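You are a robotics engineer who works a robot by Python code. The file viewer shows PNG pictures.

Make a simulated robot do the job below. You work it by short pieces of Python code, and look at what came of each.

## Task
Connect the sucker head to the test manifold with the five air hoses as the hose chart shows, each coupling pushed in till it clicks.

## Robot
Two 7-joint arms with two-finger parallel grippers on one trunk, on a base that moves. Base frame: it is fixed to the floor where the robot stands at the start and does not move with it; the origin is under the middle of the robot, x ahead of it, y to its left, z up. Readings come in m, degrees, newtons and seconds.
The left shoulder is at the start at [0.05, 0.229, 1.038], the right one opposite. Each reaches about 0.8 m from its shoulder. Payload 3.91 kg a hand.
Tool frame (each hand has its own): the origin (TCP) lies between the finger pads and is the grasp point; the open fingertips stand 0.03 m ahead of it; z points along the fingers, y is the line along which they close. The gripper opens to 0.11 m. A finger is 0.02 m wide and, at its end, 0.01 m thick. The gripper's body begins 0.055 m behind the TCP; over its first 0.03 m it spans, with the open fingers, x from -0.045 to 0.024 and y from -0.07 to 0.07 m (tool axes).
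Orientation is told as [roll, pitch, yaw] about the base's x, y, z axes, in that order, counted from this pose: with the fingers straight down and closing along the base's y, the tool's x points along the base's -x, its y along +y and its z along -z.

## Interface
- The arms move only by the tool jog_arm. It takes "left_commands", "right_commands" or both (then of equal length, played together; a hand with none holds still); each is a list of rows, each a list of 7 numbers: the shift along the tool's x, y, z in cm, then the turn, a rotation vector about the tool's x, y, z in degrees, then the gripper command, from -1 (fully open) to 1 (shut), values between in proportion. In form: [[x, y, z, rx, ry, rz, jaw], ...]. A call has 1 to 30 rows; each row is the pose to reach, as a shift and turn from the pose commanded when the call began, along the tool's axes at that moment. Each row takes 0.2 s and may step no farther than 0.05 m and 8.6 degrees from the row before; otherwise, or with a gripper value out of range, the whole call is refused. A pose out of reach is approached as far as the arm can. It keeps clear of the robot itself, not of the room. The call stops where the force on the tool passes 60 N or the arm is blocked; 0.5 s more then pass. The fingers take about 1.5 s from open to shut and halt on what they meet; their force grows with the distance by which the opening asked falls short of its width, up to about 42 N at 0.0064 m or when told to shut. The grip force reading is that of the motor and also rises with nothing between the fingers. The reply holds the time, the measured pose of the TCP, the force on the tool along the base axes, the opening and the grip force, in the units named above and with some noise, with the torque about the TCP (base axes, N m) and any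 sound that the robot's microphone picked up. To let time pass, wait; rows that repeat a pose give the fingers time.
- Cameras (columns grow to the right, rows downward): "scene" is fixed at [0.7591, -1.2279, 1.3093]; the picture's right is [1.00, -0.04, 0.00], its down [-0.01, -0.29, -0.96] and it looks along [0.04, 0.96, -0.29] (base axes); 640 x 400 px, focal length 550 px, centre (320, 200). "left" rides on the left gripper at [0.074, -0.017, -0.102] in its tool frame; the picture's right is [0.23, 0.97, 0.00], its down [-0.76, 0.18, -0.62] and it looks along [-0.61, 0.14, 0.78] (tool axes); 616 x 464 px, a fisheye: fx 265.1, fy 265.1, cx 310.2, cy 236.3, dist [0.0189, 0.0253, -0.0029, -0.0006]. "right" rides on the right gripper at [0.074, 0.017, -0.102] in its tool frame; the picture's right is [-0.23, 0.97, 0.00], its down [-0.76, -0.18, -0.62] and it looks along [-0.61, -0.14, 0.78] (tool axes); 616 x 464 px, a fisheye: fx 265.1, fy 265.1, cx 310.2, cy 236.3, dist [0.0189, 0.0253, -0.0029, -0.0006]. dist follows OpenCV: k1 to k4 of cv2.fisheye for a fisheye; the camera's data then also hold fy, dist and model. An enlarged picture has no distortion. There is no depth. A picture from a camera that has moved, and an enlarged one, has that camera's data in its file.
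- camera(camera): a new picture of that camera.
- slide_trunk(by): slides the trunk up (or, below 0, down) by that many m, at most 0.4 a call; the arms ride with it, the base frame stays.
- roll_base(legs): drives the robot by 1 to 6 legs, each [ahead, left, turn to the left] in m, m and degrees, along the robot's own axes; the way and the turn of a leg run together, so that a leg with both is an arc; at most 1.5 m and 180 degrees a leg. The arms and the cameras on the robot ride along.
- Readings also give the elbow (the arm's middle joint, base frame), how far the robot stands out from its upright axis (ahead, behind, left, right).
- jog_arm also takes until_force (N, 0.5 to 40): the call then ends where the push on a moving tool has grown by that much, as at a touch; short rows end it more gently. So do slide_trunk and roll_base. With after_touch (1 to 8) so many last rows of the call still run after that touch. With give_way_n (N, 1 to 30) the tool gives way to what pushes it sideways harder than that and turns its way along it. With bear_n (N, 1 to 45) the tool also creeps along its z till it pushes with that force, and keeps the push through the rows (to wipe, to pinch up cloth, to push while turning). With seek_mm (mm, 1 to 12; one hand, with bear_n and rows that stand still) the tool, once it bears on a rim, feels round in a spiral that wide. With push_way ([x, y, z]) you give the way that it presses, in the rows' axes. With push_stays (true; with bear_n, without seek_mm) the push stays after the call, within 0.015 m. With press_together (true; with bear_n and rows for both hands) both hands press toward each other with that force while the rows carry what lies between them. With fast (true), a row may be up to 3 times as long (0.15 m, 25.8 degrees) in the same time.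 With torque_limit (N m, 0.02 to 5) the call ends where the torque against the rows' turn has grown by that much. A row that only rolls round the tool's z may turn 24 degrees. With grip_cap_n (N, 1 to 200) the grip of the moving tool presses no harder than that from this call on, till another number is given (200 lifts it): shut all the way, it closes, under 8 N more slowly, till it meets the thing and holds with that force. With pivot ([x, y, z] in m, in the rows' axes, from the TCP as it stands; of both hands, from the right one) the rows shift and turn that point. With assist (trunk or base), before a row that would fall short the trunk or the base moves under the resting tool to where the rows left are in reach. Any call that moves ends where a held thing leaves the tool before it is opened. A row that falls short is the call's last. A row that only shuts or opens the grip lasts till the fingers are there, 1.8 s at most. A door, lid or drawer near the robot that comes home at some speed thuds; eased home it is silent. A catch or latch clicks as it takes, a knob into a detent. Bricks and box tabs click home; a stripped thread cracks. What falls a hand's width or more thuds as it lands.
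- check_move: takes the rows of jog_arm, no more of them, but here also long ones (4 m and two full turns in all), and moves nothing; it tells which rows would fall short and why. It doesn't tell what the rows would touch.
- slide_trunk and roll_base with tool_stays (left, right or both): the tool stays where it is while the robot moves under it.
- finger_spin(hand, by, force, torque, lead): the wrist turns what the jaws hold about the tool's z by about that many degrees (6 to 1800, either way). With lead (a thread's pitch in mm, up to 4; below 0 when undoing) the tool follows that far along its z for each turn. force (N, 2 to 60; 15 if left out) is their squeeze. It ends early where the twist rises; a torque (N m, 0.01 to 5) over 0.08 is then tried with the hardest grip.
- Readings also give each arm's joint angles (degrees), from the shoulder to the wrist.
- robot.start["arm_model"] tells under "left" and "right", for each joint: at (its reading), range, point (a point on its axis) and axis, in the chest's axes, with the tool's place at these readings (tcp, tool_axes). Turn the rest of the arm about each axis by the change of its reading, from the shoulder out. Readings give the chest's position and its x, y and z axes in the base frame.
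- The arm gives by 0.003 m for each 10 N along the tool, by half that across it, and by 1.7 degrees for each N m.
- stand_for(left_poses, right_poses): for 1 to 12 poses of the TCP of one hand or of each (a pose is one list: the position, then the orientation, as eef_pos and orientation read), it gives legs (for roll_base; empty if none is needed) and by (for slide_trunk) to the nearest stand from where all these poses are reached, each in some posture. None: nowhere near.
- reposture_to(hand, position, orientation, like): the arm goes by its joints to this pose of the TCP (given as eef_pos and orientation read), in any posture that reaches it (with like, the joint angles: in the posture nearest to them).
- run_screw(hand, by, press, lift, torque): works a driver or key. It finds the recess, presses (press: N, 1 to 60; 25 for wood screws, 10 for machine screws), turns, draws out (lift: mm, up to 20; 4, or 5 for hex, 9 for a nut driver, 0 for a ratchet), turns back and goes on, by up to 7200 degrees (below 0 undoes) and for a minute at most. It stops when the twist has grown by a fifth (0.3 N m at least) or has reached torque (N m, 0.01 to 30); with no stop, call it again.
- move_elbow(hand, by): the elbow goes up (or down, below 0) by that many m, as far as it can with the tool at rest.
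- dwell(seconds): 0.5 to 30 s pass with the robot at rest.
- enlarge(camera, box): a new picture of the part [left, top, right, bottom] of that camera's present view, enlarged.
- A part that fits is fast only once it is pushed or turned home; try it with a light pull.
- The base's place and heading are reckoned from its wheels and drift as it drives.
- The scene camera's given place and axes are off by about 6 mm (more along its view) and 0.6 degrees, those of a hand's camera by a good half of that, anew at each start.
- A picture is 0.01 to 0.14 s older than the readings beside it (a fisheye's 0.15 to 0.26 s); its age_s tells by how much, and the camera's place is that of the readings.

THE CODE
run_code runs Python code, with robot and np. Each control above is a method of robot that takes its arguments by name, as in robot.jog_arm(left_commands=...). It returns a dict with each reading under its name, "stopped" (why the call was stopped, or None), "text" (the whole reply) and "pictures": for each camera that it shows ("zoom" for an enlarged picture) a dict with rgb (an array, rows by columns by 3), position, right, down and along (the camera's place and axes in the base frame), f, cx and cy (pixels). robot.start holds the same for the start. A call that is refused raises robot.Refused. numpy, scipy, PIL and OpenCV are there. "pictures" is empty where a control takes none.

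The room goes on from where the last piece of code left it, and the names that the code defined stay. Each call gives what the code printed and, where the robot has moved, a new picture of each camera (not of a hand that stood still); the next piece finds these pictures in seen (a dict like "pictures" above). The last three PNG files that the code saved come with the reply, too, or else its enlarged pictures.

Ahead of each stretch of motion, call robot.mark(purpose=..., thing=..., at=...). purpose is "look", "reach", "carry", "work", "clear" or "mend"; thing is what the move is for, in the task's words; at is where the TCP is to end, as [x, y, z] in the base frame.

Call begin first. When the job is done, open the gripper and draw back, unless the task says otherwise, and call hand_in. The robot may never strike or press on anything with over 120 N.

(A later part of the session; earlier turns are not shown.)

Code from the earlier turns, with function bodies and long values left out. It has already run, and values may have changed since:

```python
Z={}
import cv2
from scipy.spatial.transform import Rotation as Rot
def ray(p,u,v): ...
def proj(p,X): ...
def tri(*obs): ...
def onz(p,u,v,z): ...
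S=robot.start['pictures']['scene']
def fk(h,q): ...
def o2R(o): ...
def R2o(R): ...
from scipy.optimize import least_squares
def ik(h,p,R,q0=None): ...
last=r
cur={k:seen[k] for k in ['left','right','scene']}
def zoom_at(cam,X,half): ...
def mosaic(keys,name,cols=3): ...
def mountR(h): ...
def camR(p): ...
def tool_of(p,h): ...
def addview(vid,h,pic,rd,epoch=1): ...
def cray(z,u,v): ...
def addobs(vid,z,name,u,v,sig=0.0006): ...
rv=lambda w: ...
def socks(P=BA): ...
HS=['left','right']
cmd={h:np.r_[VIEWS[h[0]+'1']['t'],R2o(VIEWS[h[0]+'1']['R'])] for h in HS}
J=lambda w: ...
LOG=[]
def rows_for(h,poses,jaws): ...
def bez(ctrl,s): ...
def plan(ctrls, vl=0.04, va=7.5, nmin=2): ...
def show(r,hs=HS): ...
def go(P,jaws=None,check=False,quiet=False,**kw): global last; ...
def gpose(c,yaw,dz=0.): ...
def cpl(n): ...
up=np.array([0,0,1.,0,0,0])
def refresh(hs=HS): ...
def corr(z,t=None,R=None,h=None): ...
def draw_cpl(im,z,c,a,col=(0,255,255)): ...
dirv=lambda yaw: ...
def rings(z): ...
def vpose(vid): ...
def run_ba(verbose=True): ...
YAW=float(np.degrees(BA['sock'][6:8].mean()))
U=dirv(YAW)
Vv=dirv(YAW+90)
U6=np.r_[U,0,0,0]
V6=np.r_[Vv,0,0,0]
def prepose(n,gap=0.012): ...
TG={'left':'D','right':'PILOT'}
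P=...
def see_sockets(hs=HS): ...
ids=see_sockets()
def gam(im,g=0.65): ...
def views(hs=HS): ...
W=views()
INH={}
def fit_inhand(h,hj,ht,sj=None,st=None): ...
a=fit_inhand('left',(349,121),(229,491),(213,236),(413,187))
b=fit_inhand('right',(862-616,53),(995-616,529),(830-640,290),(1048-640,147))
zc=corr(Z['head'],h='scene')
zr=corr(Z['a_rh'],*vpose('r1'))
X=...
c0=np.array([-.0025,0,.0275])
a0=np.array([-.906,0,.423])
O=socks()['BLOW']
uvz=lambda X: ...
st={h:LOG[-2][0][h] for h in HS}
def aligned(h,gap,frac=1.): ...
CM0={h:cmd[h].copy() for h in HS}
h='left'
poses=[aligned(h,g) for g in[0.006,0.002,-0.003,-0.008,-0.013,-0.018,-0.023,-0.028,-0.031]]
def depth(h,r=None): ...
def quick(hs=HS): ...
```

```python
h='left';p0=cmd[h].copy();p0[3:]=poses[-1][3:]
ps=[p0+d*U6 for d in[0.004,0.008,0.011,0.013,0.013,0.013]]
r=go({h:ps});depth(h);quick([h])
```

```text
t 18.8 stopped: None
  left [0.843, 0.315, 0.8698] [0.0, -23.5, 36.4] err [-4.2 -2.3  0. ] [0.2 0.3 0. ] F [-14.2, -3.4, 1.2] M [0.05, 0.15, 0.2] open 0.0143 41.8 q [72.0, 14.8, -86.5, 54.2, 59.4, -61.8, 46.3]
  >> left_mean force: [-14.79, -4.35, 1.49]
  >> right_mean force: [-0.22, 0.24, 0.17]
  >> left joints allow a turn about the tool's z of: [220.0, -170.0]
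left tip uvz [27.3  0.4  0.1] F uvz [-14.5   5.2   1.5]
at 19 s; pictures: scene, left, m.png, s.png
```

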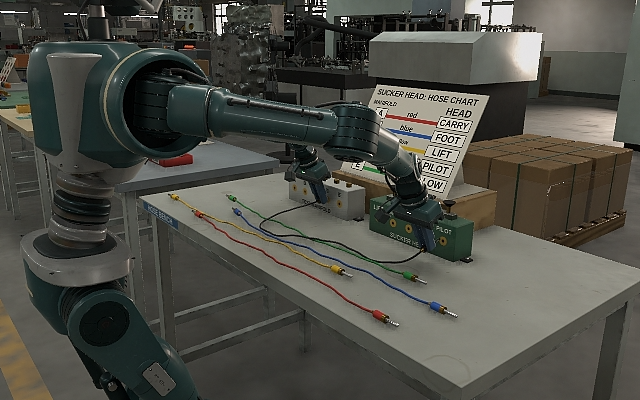

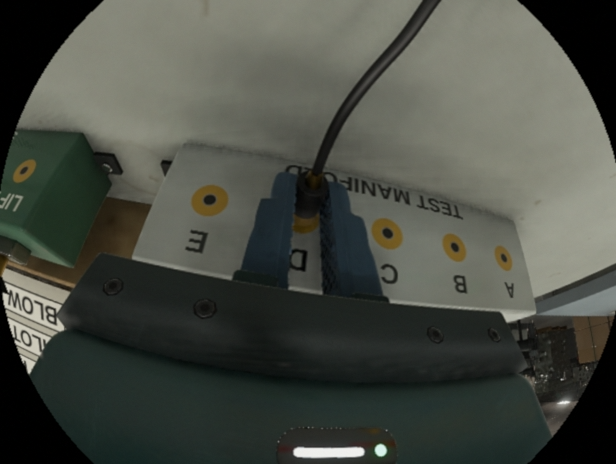

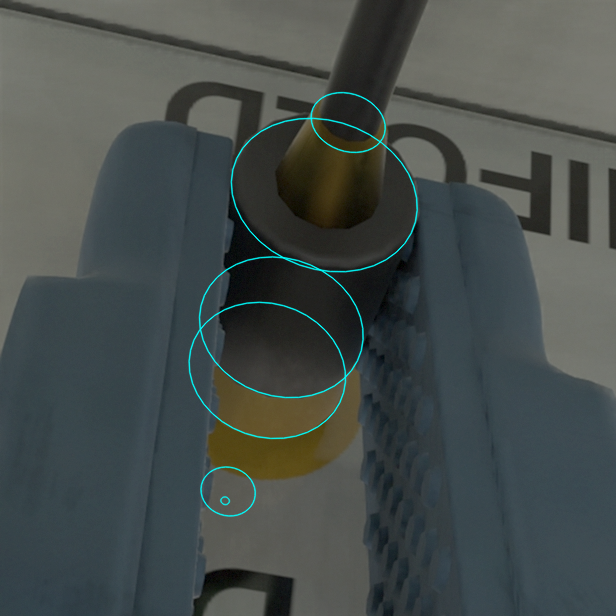

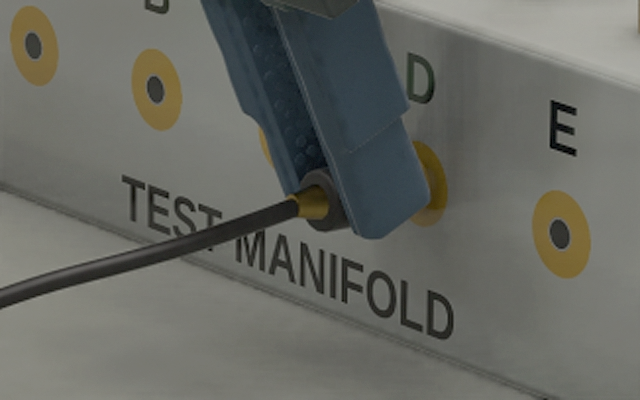

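```python
print([k for k in last if k!='pictures'])
p0=cmd[h].copy()
ps=[p0+d*U6+0.0009*V6 for d in[0.002,0.0035,0.0035,0.0035]]
r=go({h:ps});depth(h);print([k for k in r if k!='pictures']);quick([h])
```

```text
['stopped', 'text', 'time_s', 'left_eef_pos', 'left_orientation', 'left_ft_force', 'left_mean force', 'left_moment', 'left_opening', 'left_gripper_force', 'left_joint angles', 'left_elbow', 'right_eef_pos', 'right_orientation', 'right_ft_force', 'right_mean force', 'right_moment', 'right_opening', 'right_gripper_force', 'right_joint angles', 'right_elbow', "left joints allow a turn about the tool's z of", 'trunk travel left (down, up)', 'robot x, y, heading', 'stands out', 'chest position', 'chest axes']
t 19.7 stopped: None
  left [0.8455, 0.3184, 0.87] [-0.1, -23.3, 36.3] err [-4.  -1.7  0.2] [ 0.1  0.5 -0.1] F [-15.6, -5.7, 1.9] M [0.04, 0.19, 0.09] open 0.0143 42.7 q [72.0, 14.1, -86.2, 52.5, 59.9, -61.5, 45.0]
  >> left_mean force: [-15.6, -6.08, 2.21]
  >> right_mean force: [0.14, 0.18, -0.04]
  >> left joints allow a turn about the tool's z of: [220.0, -170.0]
  >> heard: snap
left tip uvz [31.3  1.5  0.1] F uvz [-16.2   4.3   2.2]
['stopped', 'text', 'time_s', 'left_eef_pos', 'left_orientation', 'left_ft_force', 'left_mean force', 'left_moment', 'left_opening', 'left_gripper_force', 'left_joint angles', 'left_elbow', 'right_eef_pos', 'right_orientation', 'right_ft_force', 'right_mean force', 'right_moment', 'right_opening', 'right_gripper_force', 'right_joint angles', 'right_elbow', "left joints allow a turn about the tool's z of", 'trunk travel left (down, up)', 'robot x, y, heading', 'stands out', 'chest position', 'chest axes', 'heard']
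at 20 s; pictures: scene, m.png, s.png
```

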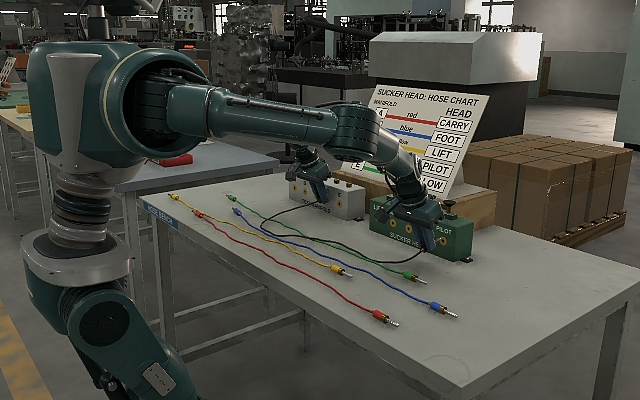

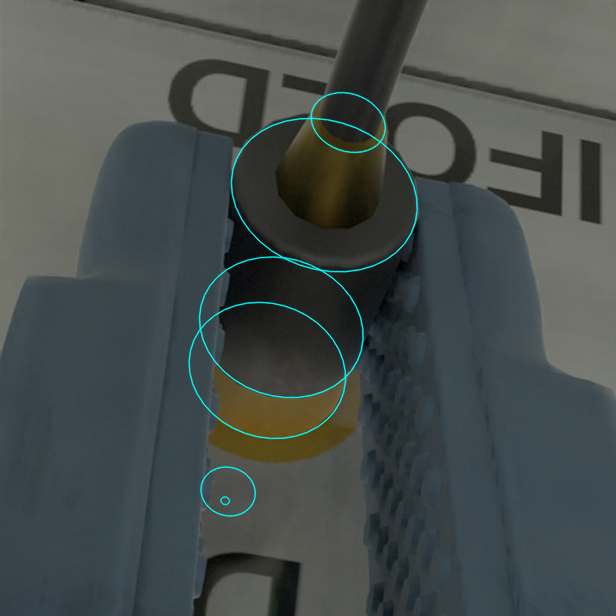

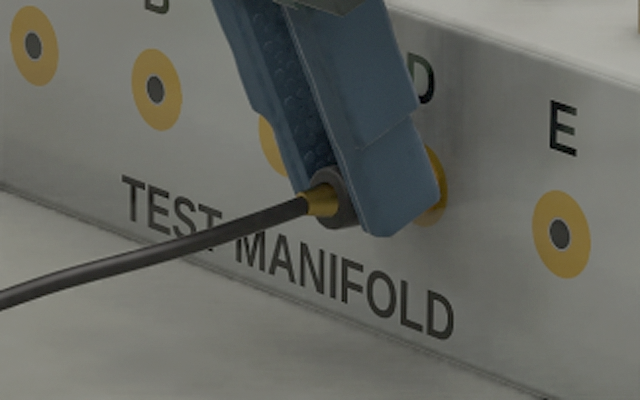

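```python
Pr=plan({'right':[aligned('right',0.008)]},va=5)['right'];Pr=list(Pr)+[Pr[-1]];n=len(Pr);print(n,Pr[-1])
p0=cmd['left'].copy();Pl=[p0-min(1,(i+1)/3)*0.0058*U6 for i in range(n)]
robot.mark(purpose='work',thing='black hose: light pull at D, line up at PILOT',at=Pr[-1][:3].tolist())
r=go({'left':Pl,'right':Pr},check=True);depth('left');depth('right');quick()
```

```text
6 [  1.0775  -0.0496   0.8736   0.0941 -10.4606  36.2245]
t 21.2 stopped: None
  left [0.8453, 0.3184, 0.8697] [-0.1, -23.9, 36.3] err [ 0.5  1.8 -0.1] [ 0.1 -0.1 -0.1] F [-1.6, 2.3, -1.6] M [0.05, 0.07, 0.09] open 0.0143 41.8 q [71.9, 14.8, -86.2, 54.0, 59.2, -61.3, 45.9]
  right [1.0784, -0.0491, 0.8739] [0.0, -10.4, 36.1] err [0.9 0.5 0.3] [-0.1  0.1 -0.1] F [-0.6, 0.2, -0.1] M [0.03, -0.02, -0.01] open 0.0145 41.7 q [81.2, 34.2, -102.4, 52.0, -88.6, 62.0, -160.8]
  >> left joints allow a turn about the tool's z of: [220.0, -170.0]
  >> right joints allow a turn about the tool's z of: [330.0, -10.0]
left tip uvz [31.4  1.6  0.4] F uvz [ 0.1  2.8 -1.6]
right tip uvz [-7.6  1.1 -0.4] F uvz [-0.4  0.5 -0.1]
at 21 s; pictures: scene, right, m.png, s.png
```

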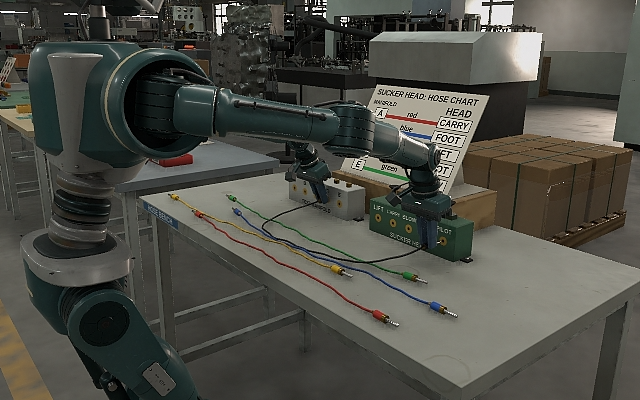

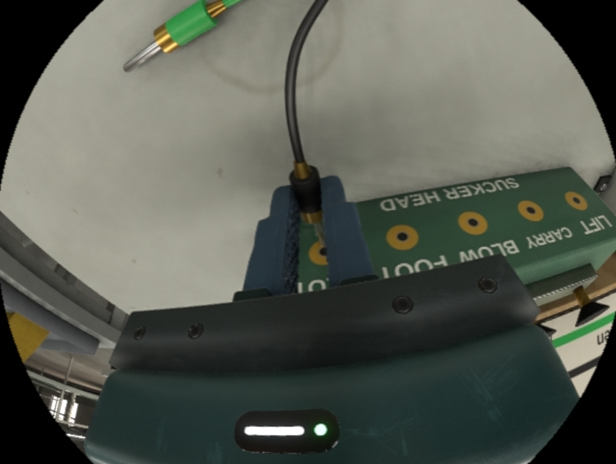

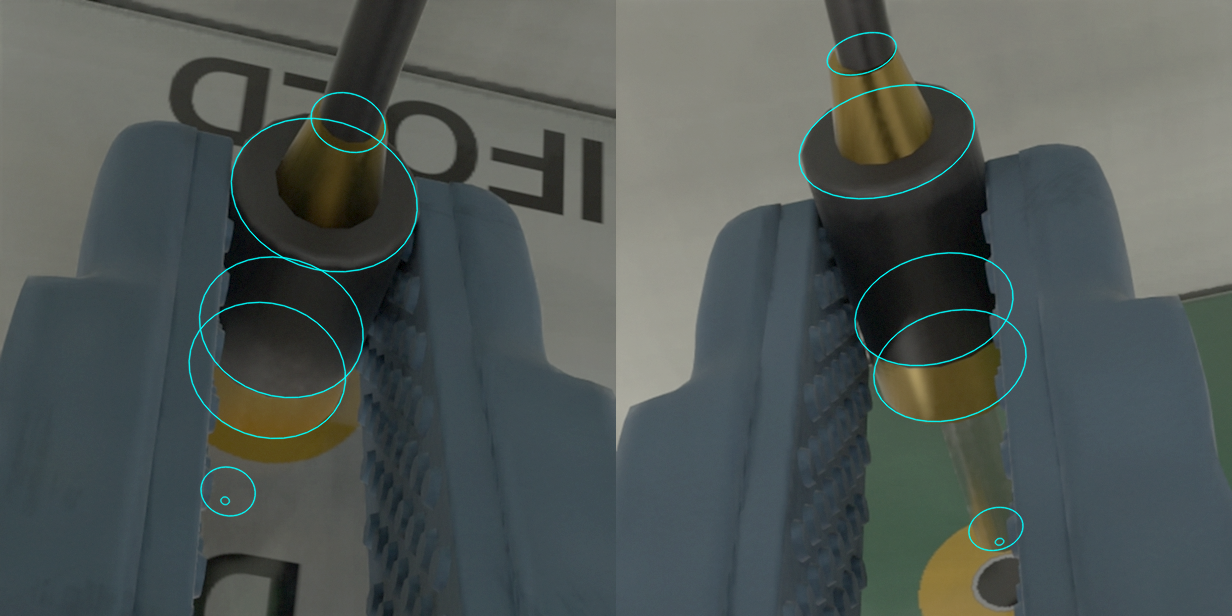

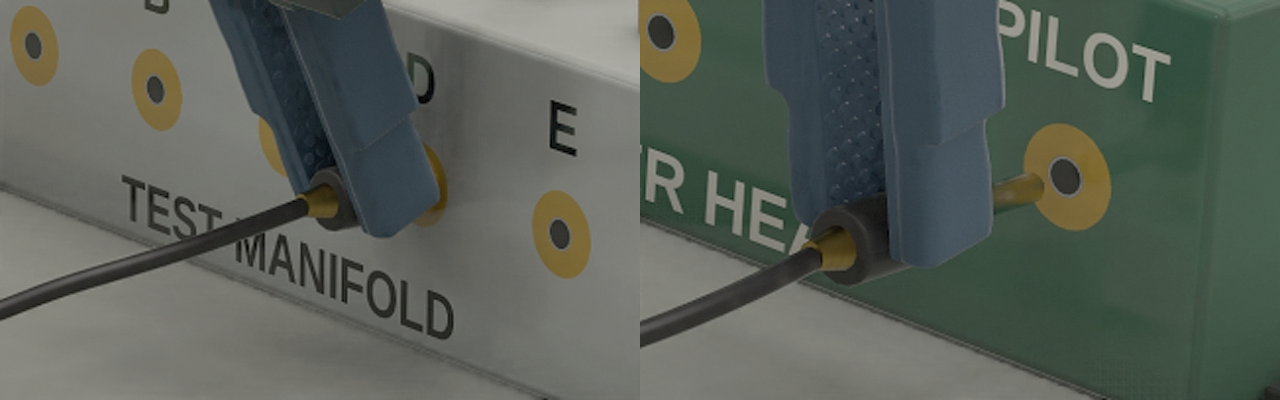

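```python
Pr=[aligned('right',g)-0.0004*V6 for g in[0.004,0.0,-0.004,-0.009,-0.014,-0.018,-0.018]];n=len(Pr)
p0=cmd['left'].copy();Pl=[p0-min(1,(i+1)/2)*0.002*U6 for i in range(n)]
print(robot.check_move(right_commands=rows_for('right',[aligned('right',-0.038)],[1]))['text'])
robot.mark(purpose='work',thing='black hose coupling into head socket PILOT',at=aligned('right',-0.03)[:3].tolist())
r=go({'left':Pl,'right':Pr},until_force=10);depth('left');depth('right');quick()
```

```text
right hand would fall short: row 1 (row 1: joint 7 at its end (1 is at the shoulder); short by 0.011 m and 0.0 degrees; another posture of the arm reaches the last pose; with assist the robot looks for a place from which the rows are in reach)
t 22.8 stopped: None
  left [0.8451, 0.3184, 0.8695] [-0.3, -24.1, 36.3] err [ 1.9  2.9 -0.3] [-0.1 -0.3 -0.1] F [4.7, 5.0, -3.6] M [0.02, -0.03, 0.09] open 0.0143 41.8 q [71.8, 15.1, -86.3, 54.5, 58.9, -61.1, 46.2]
  right [1.099, -0.0351, 0.8746] [0.0, -10.2, 36.0] err [ 0.3 -0.5  1. ] [-0.1  0.3 -0.2] F [-4.5, -2.3, 1.4] M [-0.03, 0.0, -0.03] open 0.0145 42.0 q [79.8, 27.2, -100.3, 37.8, -85.8, 63.7, -168.5]
  >> left joints allow a turn about the tool's z of: [220.0, -170.0]
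  >> right joints allow a turn about the tool's z of: [340.0, 0.0]
left tip uvz [31.3  1.6  0.4] F uvz [ 6.7  1.3 -3.6]
right tip uvz [17.2  0.1  0.2] F uvz [-5.   0.8  1.4]
at 23 s; pictures: scene, right, m.png, s.png
```

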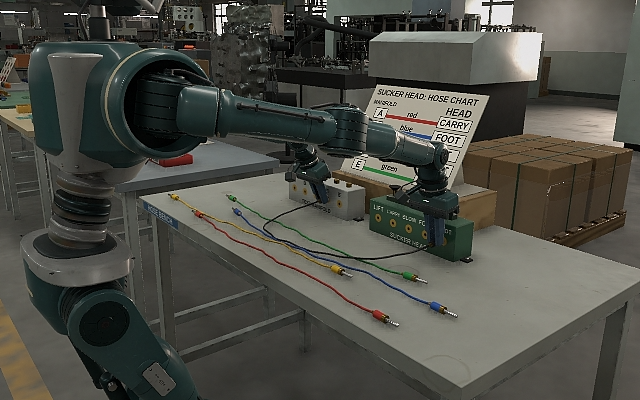

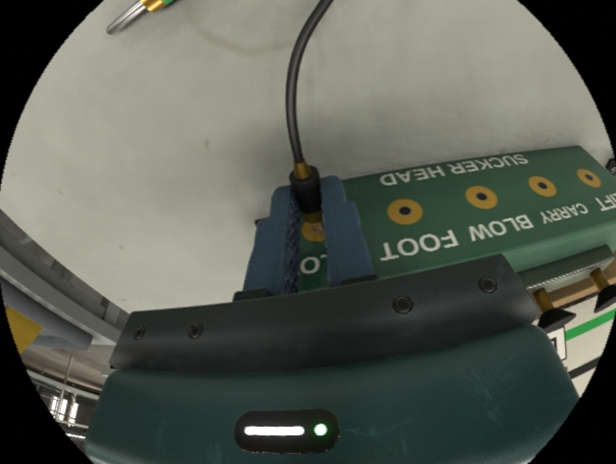

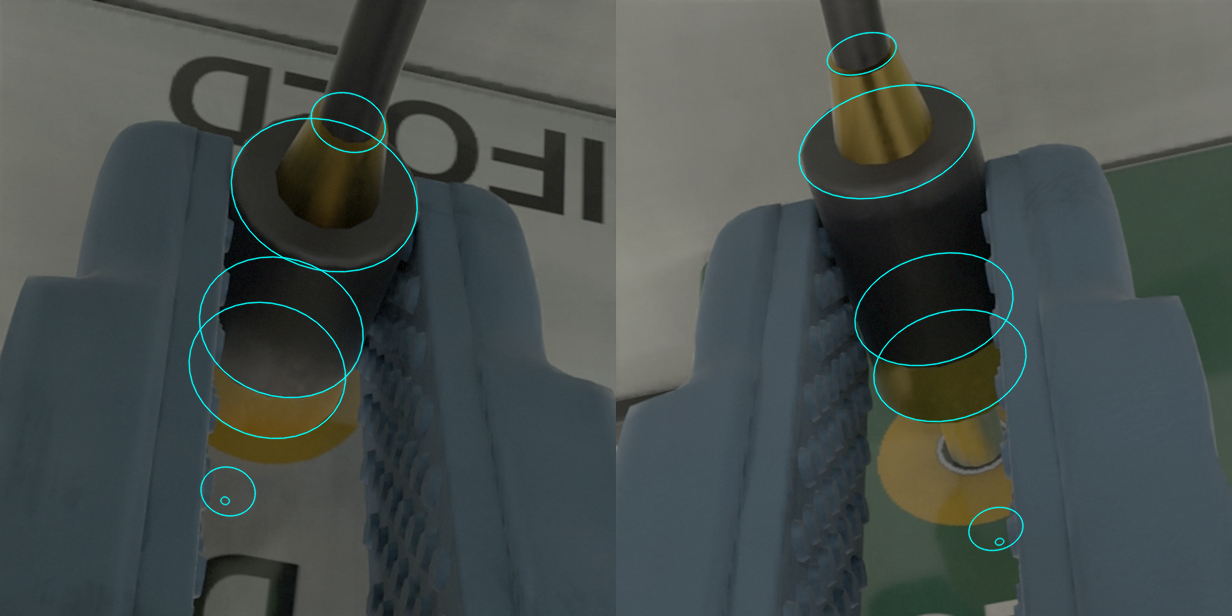

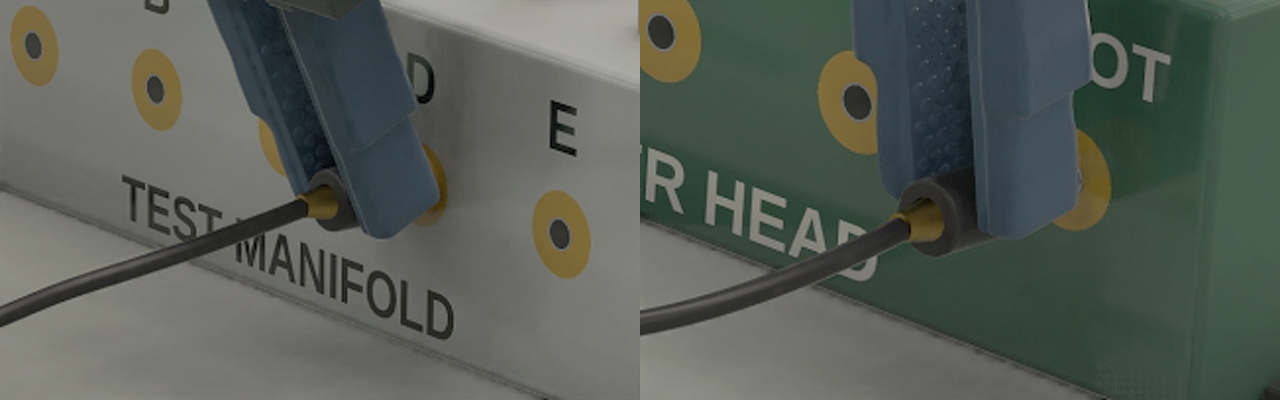

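```python
def chest(r=None):
    r=r or last;return np.array(r['chest position']),np.array(r['chest axes']).T
def ik_el(h,pose,ez,q0):
    cp,cR=chest();p=cR.T@(pose[:3]-cp);R=cR.T@o2R(pose[3:])
    def f(q):
        Pp,Q,pts=fk(h,q);return np.r_[(Pp-p)*1000,Rot.from_matrix(Q@R.T).as_rotvec()*200,(pts[3][2]+cp[2]-ez)*100]
    s=least_squares(f,q0);return s.x.round(1),round(np.linalg.norm(s.fun),2)
print(last['right_elbow'])
for g in[-0.018,-0.036]:
    for ez in[1.17,1.15,1.13,1.11,1.09,1.07]:print(g,ez,*ik_el('right',aligned('right',g),ez,last['right_joint angles']))
for dp in[0,-1,-2,-4]:
    ps=[aligned('right',g)+np.array([0,0,0,0,dp,0]) for g in[-0.022,-0.026,-0.030,-0.033,-0.036]]
    print(dp,robot.check_move(right_commands=rows_for('right',ps,[1]*5))['text'])
```

```text
[0.8588, -0.2509, 1.1451]
-0.018 1.17 [  86.7   24.6 -123.7   37.9  -64.4   56.5 -170.8] 0.0
-0.018 1.15 [  81.5   26.8 -106.1   37.9  -80.7   61.6 -168.9] 0.0
-0.018 1.13 [  76.2   27.5  -89.4   37.9  -95.    66.5 -168.7] 0.0
-0.018 1.11 [  71.    26.7  -73.    37.9 -108.6   71.3 -169.8] 0.0
-0.018 1.09 [  65.9   24.6  -55.7   37.9 -122.9   75.9 -172.2] 0.0
-0.018 1.07 [  61.2   20.4  -36.    37.9 -139.9   80.6 -176.4] 0.0
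-0.036 1.17 [  87.4    8.8 -179.8   21.4    2.3   55.7 -189.9] 0.7
-0.036 1.15 [  83.4   16.5 -130.    20.6  -51.6   59.8 -180.5] 0.0
-0.036 1.13 [  77.1   18.7  -91.7   20.6  -89.1   66.  -178. ] 0.0
-0.036 1.11 [  70.9   17.   -55.    20.6 -123.2   72.1 -179.9] 0.0
-0.036 1.09 [  66.4    8.1    3.5   21.  -178.2   77.3 -189.1] 0.34
-0.036 1.07 [  65.6    8.1    3.6   22.5 -178.2   77.9 -189.1] 2.12
0 right hand would fall short: row 4, 5 (row 4: joint 7 at its end (1 is at the shoulder); short by 0.005 m and 0.0 degrees; another posture of the arm reaches the last pose; with assist the robot looks for a place from which the rows are in reach)
-1 right hand would fall short: row 5 (row 5: joint 7 at its end (1 is at the shoulder); short by 0.005 m and 0.0 degrees; another posture of the arm reaches the last pose; with assist the robot looks for a place from which the rows are in reach)
-2 every row is in reach
-4 every row is in reach
at 23 s; pictures: scene
```

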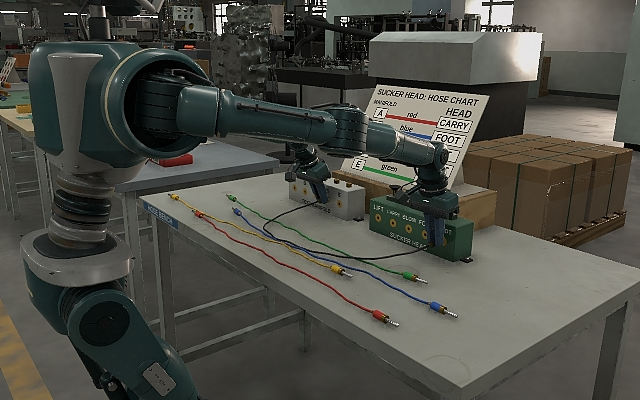

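```python
gs=[-0.022,-0.026,-0.030,-0.033,-0.036,-0.036,-0.036];fr=[1,.97,.9,.84,.8,.8,.8]
def al2(h,g,f):
    p=aligned(h,g);c,a=INH[h];C=p[:3]+o2R(p[3:])@c;q=p.copy();q[4]-=(1-f)*15;q[:3]=C-o2R(q[3:])@c;return q
Pr=[al2('right',g,f)-0.0003*V6 for g,f in zip(gs,fr)];n=len(Pr)
Pl=[cmd['left']+0.002*U6]*n
robot.mark(purpose='work',thing='black hose coupling into head socket PILOT',at=aligned('right',-0.03)[:3].tolist())
r=go({'left':Pl,'right':Pr},{'left':J(0.036)},check=True);depth('right');quick()
```

```text
t 24.9 stopped: None
  left [0.8461, 0.3164, 0.8709] [-0.3, -24.2, 35.8] err [ 1.3 -0.2  1.1] [-0.1 -0.4 -0.6] F [0.0, -0.1, 0.2] M [-0.01, 0.0, 0.0] open 0.0355 0.2 q [71.8, 14.8, -86.1, 53.8, 59.2, -60.8, 45.3]
  right [1.109, -0.0304, 0.874] [0.1, -12.1, 36.1] err [-3.  -5.6  0.7] [ 0.   1.4 -0.1] F [-12.0, -9.4, 2.6] M [-0.29, 0.39, -0.02] open 0.0145 41.8 q [78.9, 24.2, -99.3, 31.8, -85.2, 62.2, -171.8]
  >> left_mean force: [-0.17, -0.09, 0.18]
  >> right_mean force: [-11.94, -8.82, 2.89]
  >> left joints allow a turn about the tool's z of: [220.0, -170.0]
  >> right joints allow a turn about the tool's z of: [340.0, 0.0]
  >> heard: snap
right tip uvz [29.  -1.9  1.2] F uvz [-14.8  -0.1   2.9]
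at 25 s; pictures: scene, right, left, m.png, s.png
```

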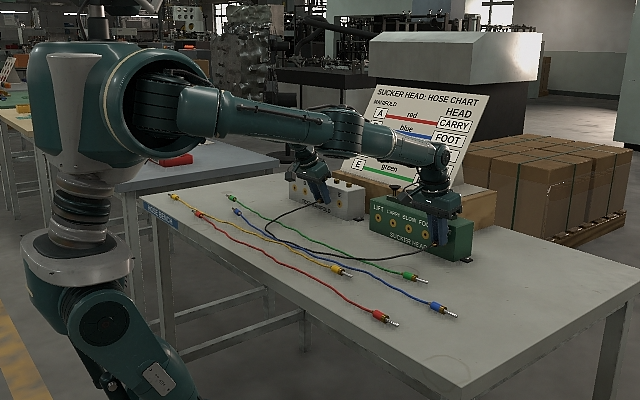

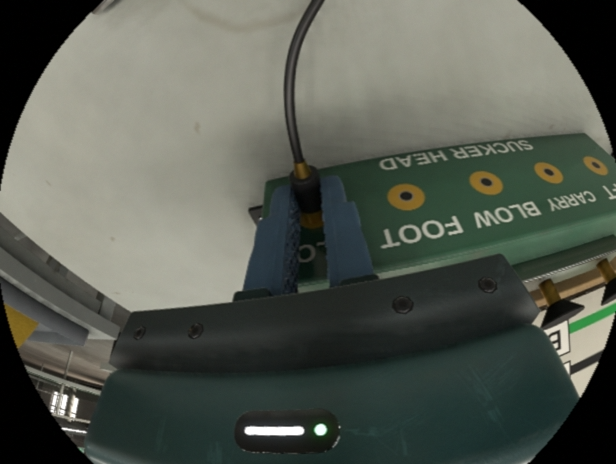

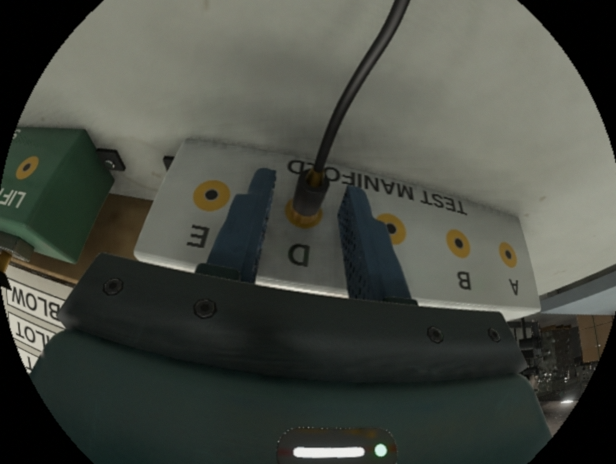

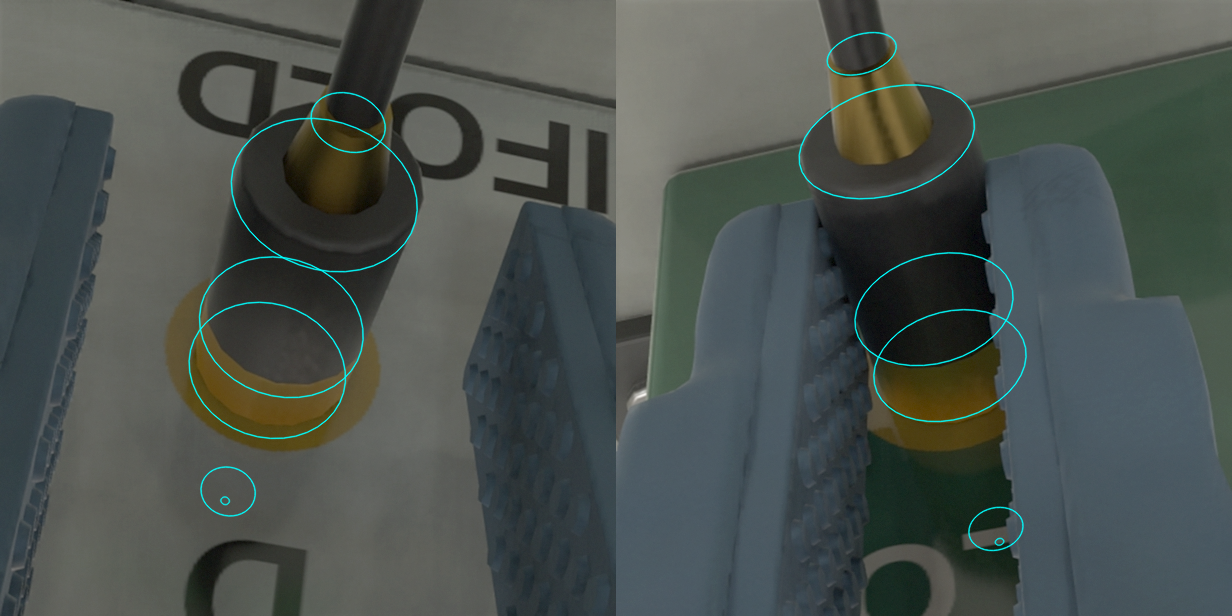

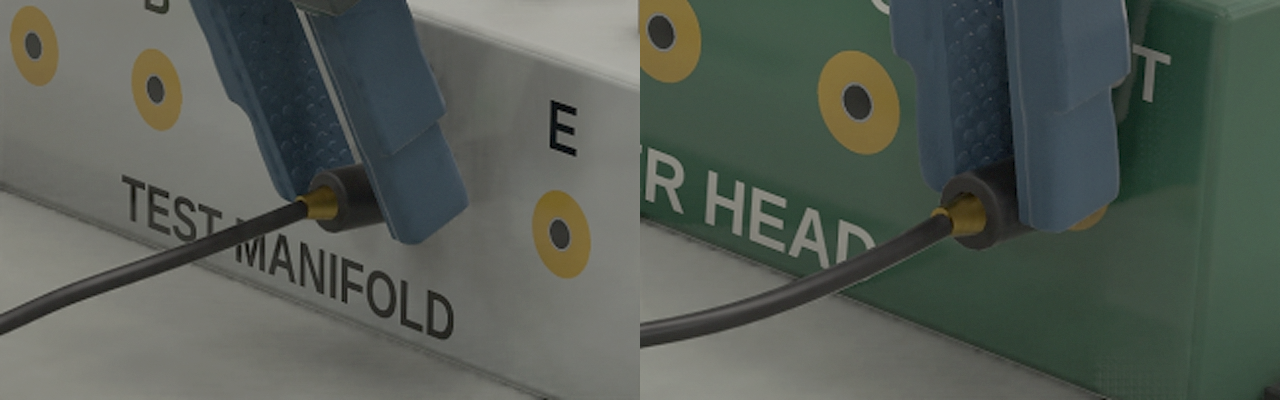

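```python
Pr=[al2('right',g,f)-0.0003*V6 for g,f in zip([-0.031,-0.027,-0.027,-0.027],[.88,.95,.95,.95])]
robot.mark(purpose='work',thing='black hose coupling in PILOT, light pull',at=Pr[-1][:3].tolist())
r=go({'right':Pr});depth('right')
refresh()
SC=corr(S,h='scene')
def szoom(X,w=27):
    u,v=proj(SC,X);hh=w*0.625
    return corr(robot.enlarge(camera='scene',box=[int(u-w),int(v-hh),int(u+w),int(v+hh)])['pictures']['zoom'],h='scene')
CP={n:cpl(n) for n in['gL','gR','bL','yL','yR','rL']}
zn=corr(Z['near2'],h='scene')
for n,t,j in[('bR',(568,243),(401,168)),('rR',(224,297),(69,217))]:
    T=onz(zn,*t,.808);Jn=onz(zn,*j,.808);a=(T-Jn)/np.linalg.norm(T-Jn);CP[n]=((T+Jn)/2-0.011*a,np.degrees(np.arctan2(a[1],a[0])))
for n in CP:CP[n][0][2]=0.808;print(n,CP[n],uvz(CP[n][0]))
SZ={}
def scene_check(ns):
    ims=[]
    for n in ns:
        SZ[n]=z=szoom(CP[n][0],32);ims.append(draw_cpl(gam(z['rgb']),z,CP[n][0],dirv(CP[n][1])))
    mosaic(ims,'s.png',2)
scene_check(['gL','gR'])
```

```text
t 25.8 stopped: None
  right [1.1092, -0.03, 0.8744] [-0.2, -11.4, 36.1] err [ 3.6 -0.6  0.9] [-0.3 -0.2 -0.1] F [5.2, 1.6, -0.8] M [0.01, -0.11, -0.05] open 0.0145 42.6 q [79.1, 24.1, -99.4, 31.8, -85.3, 63.0, -171.6]
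  >> left_mean force: [-0.18, 0.18, -0.06]
  >> right_mean force: [4.84, 1.1, -0.47]
  >> right joints allow a turn about the tool's z of: [340.0, 0.0]
right tip uvz [29.1 -1.8  1. ] F uvz [ 4.6 -2.  -0.5]
gL (array([0.5698, 0.4748, 0.808 ]), np.float64(126.81016736574499)) [-0.1576  0.6149  0.808 ]
gR (array([ 1.0237, -0.1382,  0.808 ]), np.float64(-52.849755952993966)) [-0.1533 -0.1479  0.808 ]
bL (array([0.6003, 0.3318, 0.808 ]), np.float64(126.33388663937701)) [-0.2174  0.4814  0.808 ]
yL (array([0.3833, 0.4883, 0.808 ]), np.float64(129.6972718440446)) [-0.3002  0.736   0.808 ]
yR (array([ 0.8674, -0.1012,  0.808 ]), np.float64(-50.09892814700397)) [-0.2576 -0.0256  0.808 ]
rL (array([0.4908, 0.3056, 0.808 ]), np.float64(125.847828509373)) [-0.3212  0.5249  0.808 ]
bR (array([ 1.0498, -0.2825,  0.808 ]), np.float64(-51.620568327283344)) [-0.2174 -0.2797  0.808 ]
rR (array([ 0.9324, -0.3149,  0.808 ]), np.float64(-51.92382308289778)) [-0.3313 -0.2365  0.808 ]
at 26 s; pictures: scene, s.png
```

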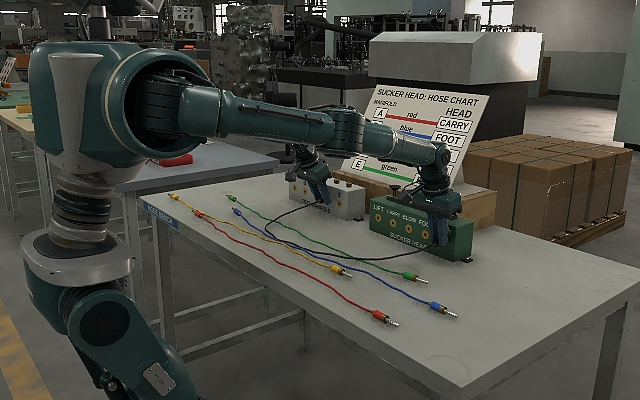

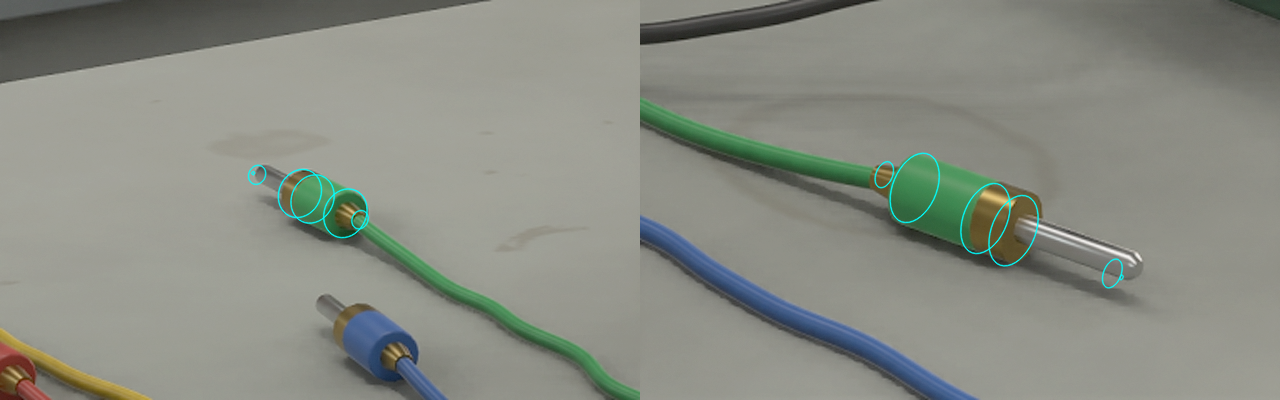

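```python
def from_pic(z,j,t):
    T=onz(z,*t,.808);Jn=onz(z,*j,.808);L=np.linalg.norm(T-Jn);a=(T-Jn)/L
    c=(T+Jn)/2-0.010*a;y=float(np.degrees(np.arctan2(a[1],a[0])));print('len',round(L*1000,1),c,round(y,1));return c,y
CP['gL']=from_pic(SZ['gL'],(361,225),(263,172));CP['gR']=from_pic(SZ['gR'],(238,180),(493,263))
HOV=0.03
def to_hover(nl,nr,name,prev):
    G={'left':gpose(*CP[nl],dz=HOV),'right':gpose(*CP[nr],dz=HOV)}
    P=plan({h:[cmd[h]+0.08*up-0.04*U6,G[h]+0.07*up,G[h]] for h in HS});print(len(P['left']))
    c=robot.check_move(**{h+'_commands':rows_for(h,P[h],[0]*len(P[h])) for h in HS})
    if 'every row is in reach' not in c['text']:raise RuntimeError(c['text'])
    robot.mark(purpose='clear',thing=prev+' air hose',at=cmd['right'][:3].tolist())
    go({h:[cmd[h]] for h in HS},{h:J(0.036) for h in HS},quiet=True);print([last[h+'_opening'] for h in HS])
    assert min(last[h+'_opening'] for h in HS)>0.025
    robot.mark(purpose='reach',thing=name+' air hose, both couplings',at=(G['left'][:3]-[0,0,HOV]).tolist())
    go(P);look_hover(nl,nr)
HZ={}
def look_hover(nl,nr):
    refresh();ims=[]
    for h,n in[('left',nl),('right',nr)]:
        z=zoom_at(h,(310,162),52);HZ[h]=z=corr(z);ims.append(draw_cpl(gam(z['rgb']),z,CP[n][0],dirv(CP[n][1])))
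    mosaic(ims,'m.png',2)
to_hover('gL','gR','green','black')
```

```text
len 72.4 [0.5703 0.473  0.808 ] 122.0
len 64.1 [ 1.0243 -0.1382  0.808 ] -43.1
14
[0.0355, 0.0364]
t 30.8 stopped: None
  left [0.5796, 0.4639, 0.8617] [-0.1, -25.0, 121.8] err [ 2.4  1.9 -0.2] [-0.1  0.  -0.2] F [-0.7, -0.1, -0.1] M [0.0, 0.01, 0.01] open 0.0355 0.0 q [64.4, 46.5, -79.8, 76.5, 52.6, -88.9, 118.2]
  right [1.0171, -0.1314, 0.8622] [-0.1, -25.4, -43.3] err [ 2.3 -2.1  0.3] [-0.1 -0.4 -0.2] F [-0.3, 0.5, 0.9] M [0.0, 0.01, -0.02] open 0.0364 0.1 q [83.3, 42.0, -110.6, 79.8, -113.1, 78.2, -54.2]
  >> left joints allow a turn about the tool's z of: [300.0, -60.0]
  >> right joints allow a turn about the tool's z of: [250.0, -120.0]
at 31 s; pictures: scene, right, left, m.png
```

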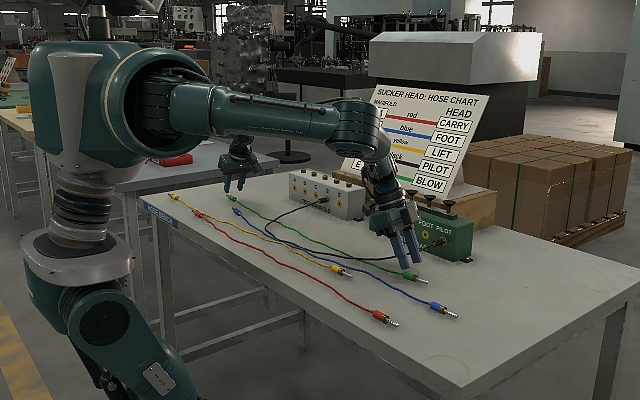

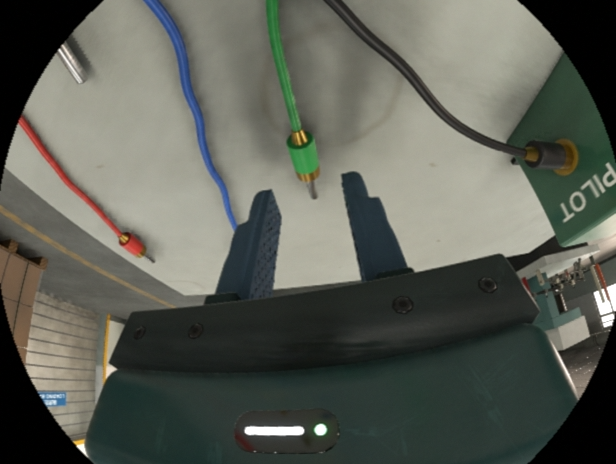

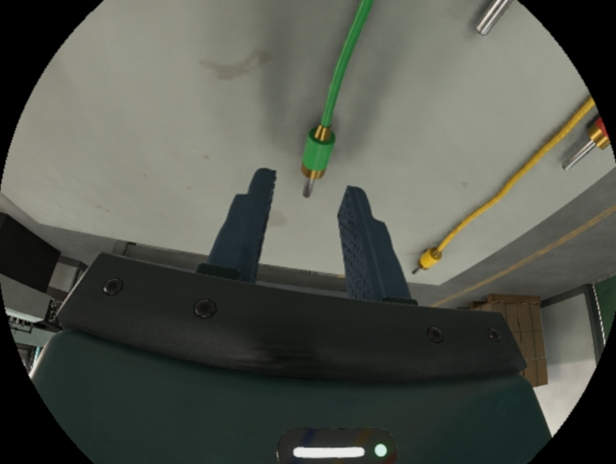

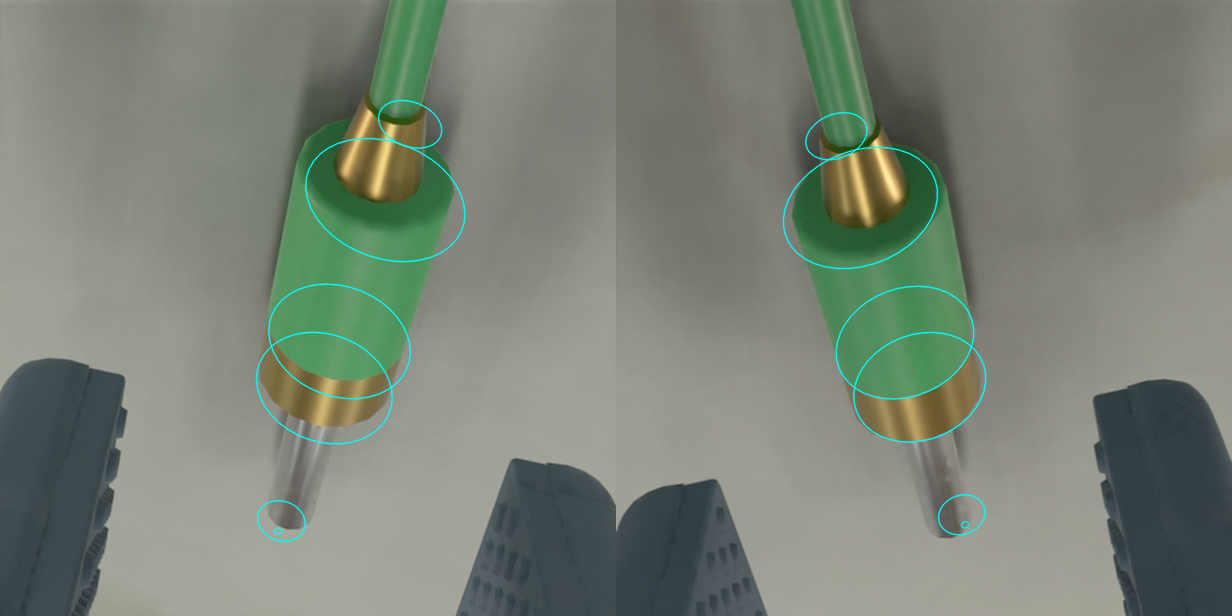

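```python
CP['gL']=from_pic(HZ['left'],(397,101),(289,510));CP['gR']=from_pic(HZ['right'],(851-616,130),(946-616,518))
def meas(h):
    t,R=tool_of(cur[h],h);return np.r_[(t+last[h+'_eef_pos'])/2,(R2o(R)+last[h+'_orientation'])/2]
def grasp(nl,nr,name,w=0.036):
    G={}
    for h,n in[('left',nl),('right',nr)]:
        e=meas(h)-cmd[h];print(h,'offset',e);cmd[h]=cmd[h]+e*[1,1,.6,.3,.3,.3];G[h]=gpose(*CP[n],dz=0.0006)
    P=plan({h:[G[h]+0.015*up,G[h]] for h in HS},vl=0.014)
    robot.mark(purpose='reach',thing=name+' air hose, both couplings',at=G['left'][:3].tolist())
    n=len(P['left']);go({h:list(P[h])+[P[h][-1]]*3 for h in HS},{h:[J(w)]*(n+1)+[1,1] for h in HS})
    refresh();ims=[]
    for h in HS:
        z=zoom_at(h,(310,205),52);t,R=tool_of(z,h);z=corr(z,t,R);ims.append(draw_cpl(gam(z['rgb']),z,t+R@[-.0015,0,.0277],R@a0))
    mosaic(ims,'m.png',2)
grasp('gL','gR','green')
```

```text
len 64.4 [0.5724 0.4715 0.808 ] 124.0
len 65.4 [ 1.0244 -0.138   0.808 ] -46.4
left offset [ 0.0016  0.0026 -0.0002 -0.1321  0.0666 -0.1679]
right offset [ 0.0025 -0.0018  0.     -0.088  -0.3129 -0.2079]
t 32.9 stopped: None
  left [0.5805, 0.4609, 0.8336] [-0.1, -24.9, 123.6] err [0.8 0.1 1.1] [-0.1  0.1 -0.4] F [-0.1, -0.1, -0.3] M [-0.02, -0.01, -0.02] open 0.014 41.4 q [62.9, 44.1, -81.8, 72.7, 52.3, -85.9, 120.6]
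  right [1.015, -0.1275, 0.8345] [-0.2, -25.3, -46.4] err [-0.4  1.1  2. ] [-0.2 -0.3 -0. ] F [-0.5, -0.3, 0.5] M [0.02, -0.02, 0.0] open 0.0139 42.0 q [79.8, 39.0, -110.7, 75.1, -113.3, 76.5, -51.5]
  >> left_mean force: [-0.13, 0.18, 0.11]
  >> right_mean force: [0.14, -0.01, 0.19]
  >> left joints allow a turn about the tool's z of: [300.0, -110.0]
  >> right joints allow a turn about the tool's z of: [230.0, -120.0]
at 33 s; pictures: scene, right, left, m.png
```

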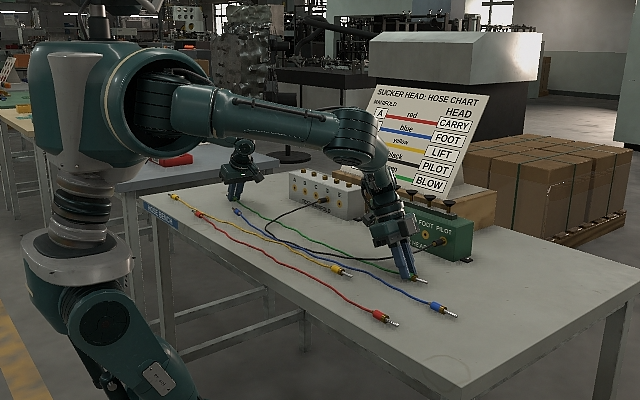

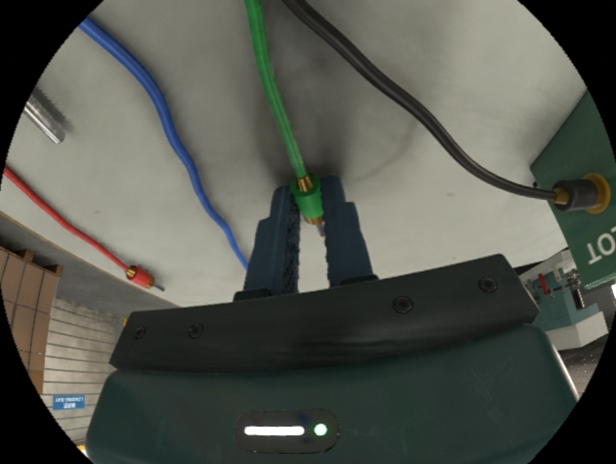

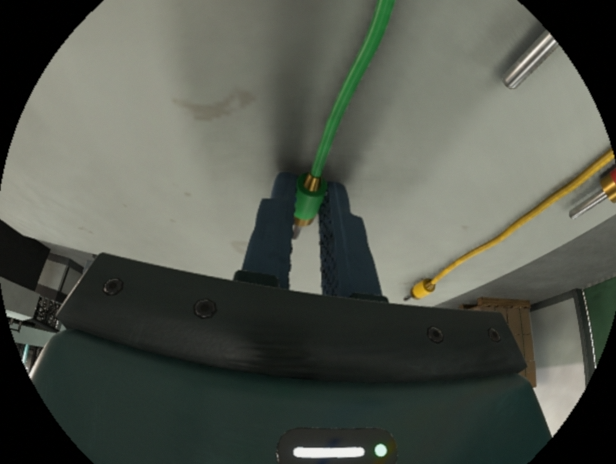

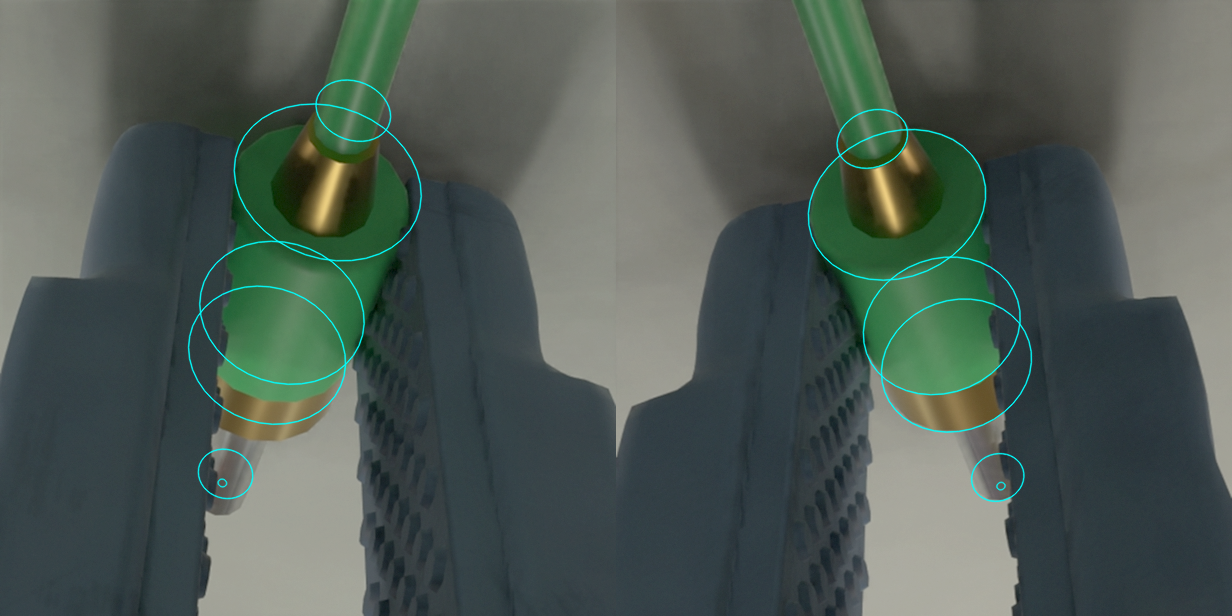

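```python
def carry(tl,tr,name,hl=0.10,hr=0.10):
    global ids,W,CM0
    TG.update(left=tl,right=tr)
    G={h:prepose(TG[h],0.013) for h in HS}
    P=plan({h:[cmd[h]+(hh+0.01)*up+s*V6,G[h]+hh*up-0.025*U6,G[h]] for h,s,hh in[('left',-0.03,hl),('right',0.01,hr)]},vl=0.033,va=7);print(len(P['left']))
    robot.mark(purpose='carry',thing=f'{name} air hose to manifold {tl} and head {tr}',at=G['left'][:3].tolist())
    go(P,check=True);measure()
def measure(hs=HS):
    global ids,W,CM0
    refresh();ids=see_sockets();run_ba(False);W=views();CM0={h:cmd[h].copy() for h in HS}
    mosaic([gam(W[h][0]['rgb']) for h in HS],'m.png',2);mosaic([gam(W[h][1]['rgb']) for h in HS],'s.png',2)
carry('E','BLOW','green')
```

```text
16
t 36.5 stopped: None
  left [0.8432, 0.2438, 0.87] [-0.4, -25.3, 35.9] err [-0.1 -3.8  0.4] [-0.4 -0.3 -0.3] F [0.1, 0.1, 0.2] M [0.0, -0.05, 0.01] open 0.014 42.5 q [71.0, 14.0, -88.6, 66.7, 52.3, -65.6, 60.1]
  right [1.002, 0.0317, 0.8689] [-0.3, -24.9, 36.3] err [-0.8  2.  -0.9] [-0.3  0.1  0.1] F [0.1, -0.7, 0.6] M [0.0, -0.03, 0.01] open 0.0138 42.0 q [84.2, 32.7, -110.6, 75.4, -111.5, 49.6, -124.3]
  >> left joints allow a turn about the tool's z of: [240.0, -160.0]
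  >> right joints allow a turn about the tool's z of: [330.0, -50.0]
left l5 [('A', np.float64(4.0)), ('B', np.float64(3.7)), ('C', np.float64(3.4)), ('LIFT', np.float64(2.2)), ('CARRY', np.float64(2.2))]
right r5 [('LIFT', np.float64(2.7)), ('CARRY', np.float64(2.5))]
left true-cmd [-1.5 -3.8  2.6] [-0.29 -0.31 -0.37]
right true-cmd [-1.   2.   0.5] [-0.3   0.11  0.05]
at 37 s; pictures: scene, right, left, m.png, s.png
```

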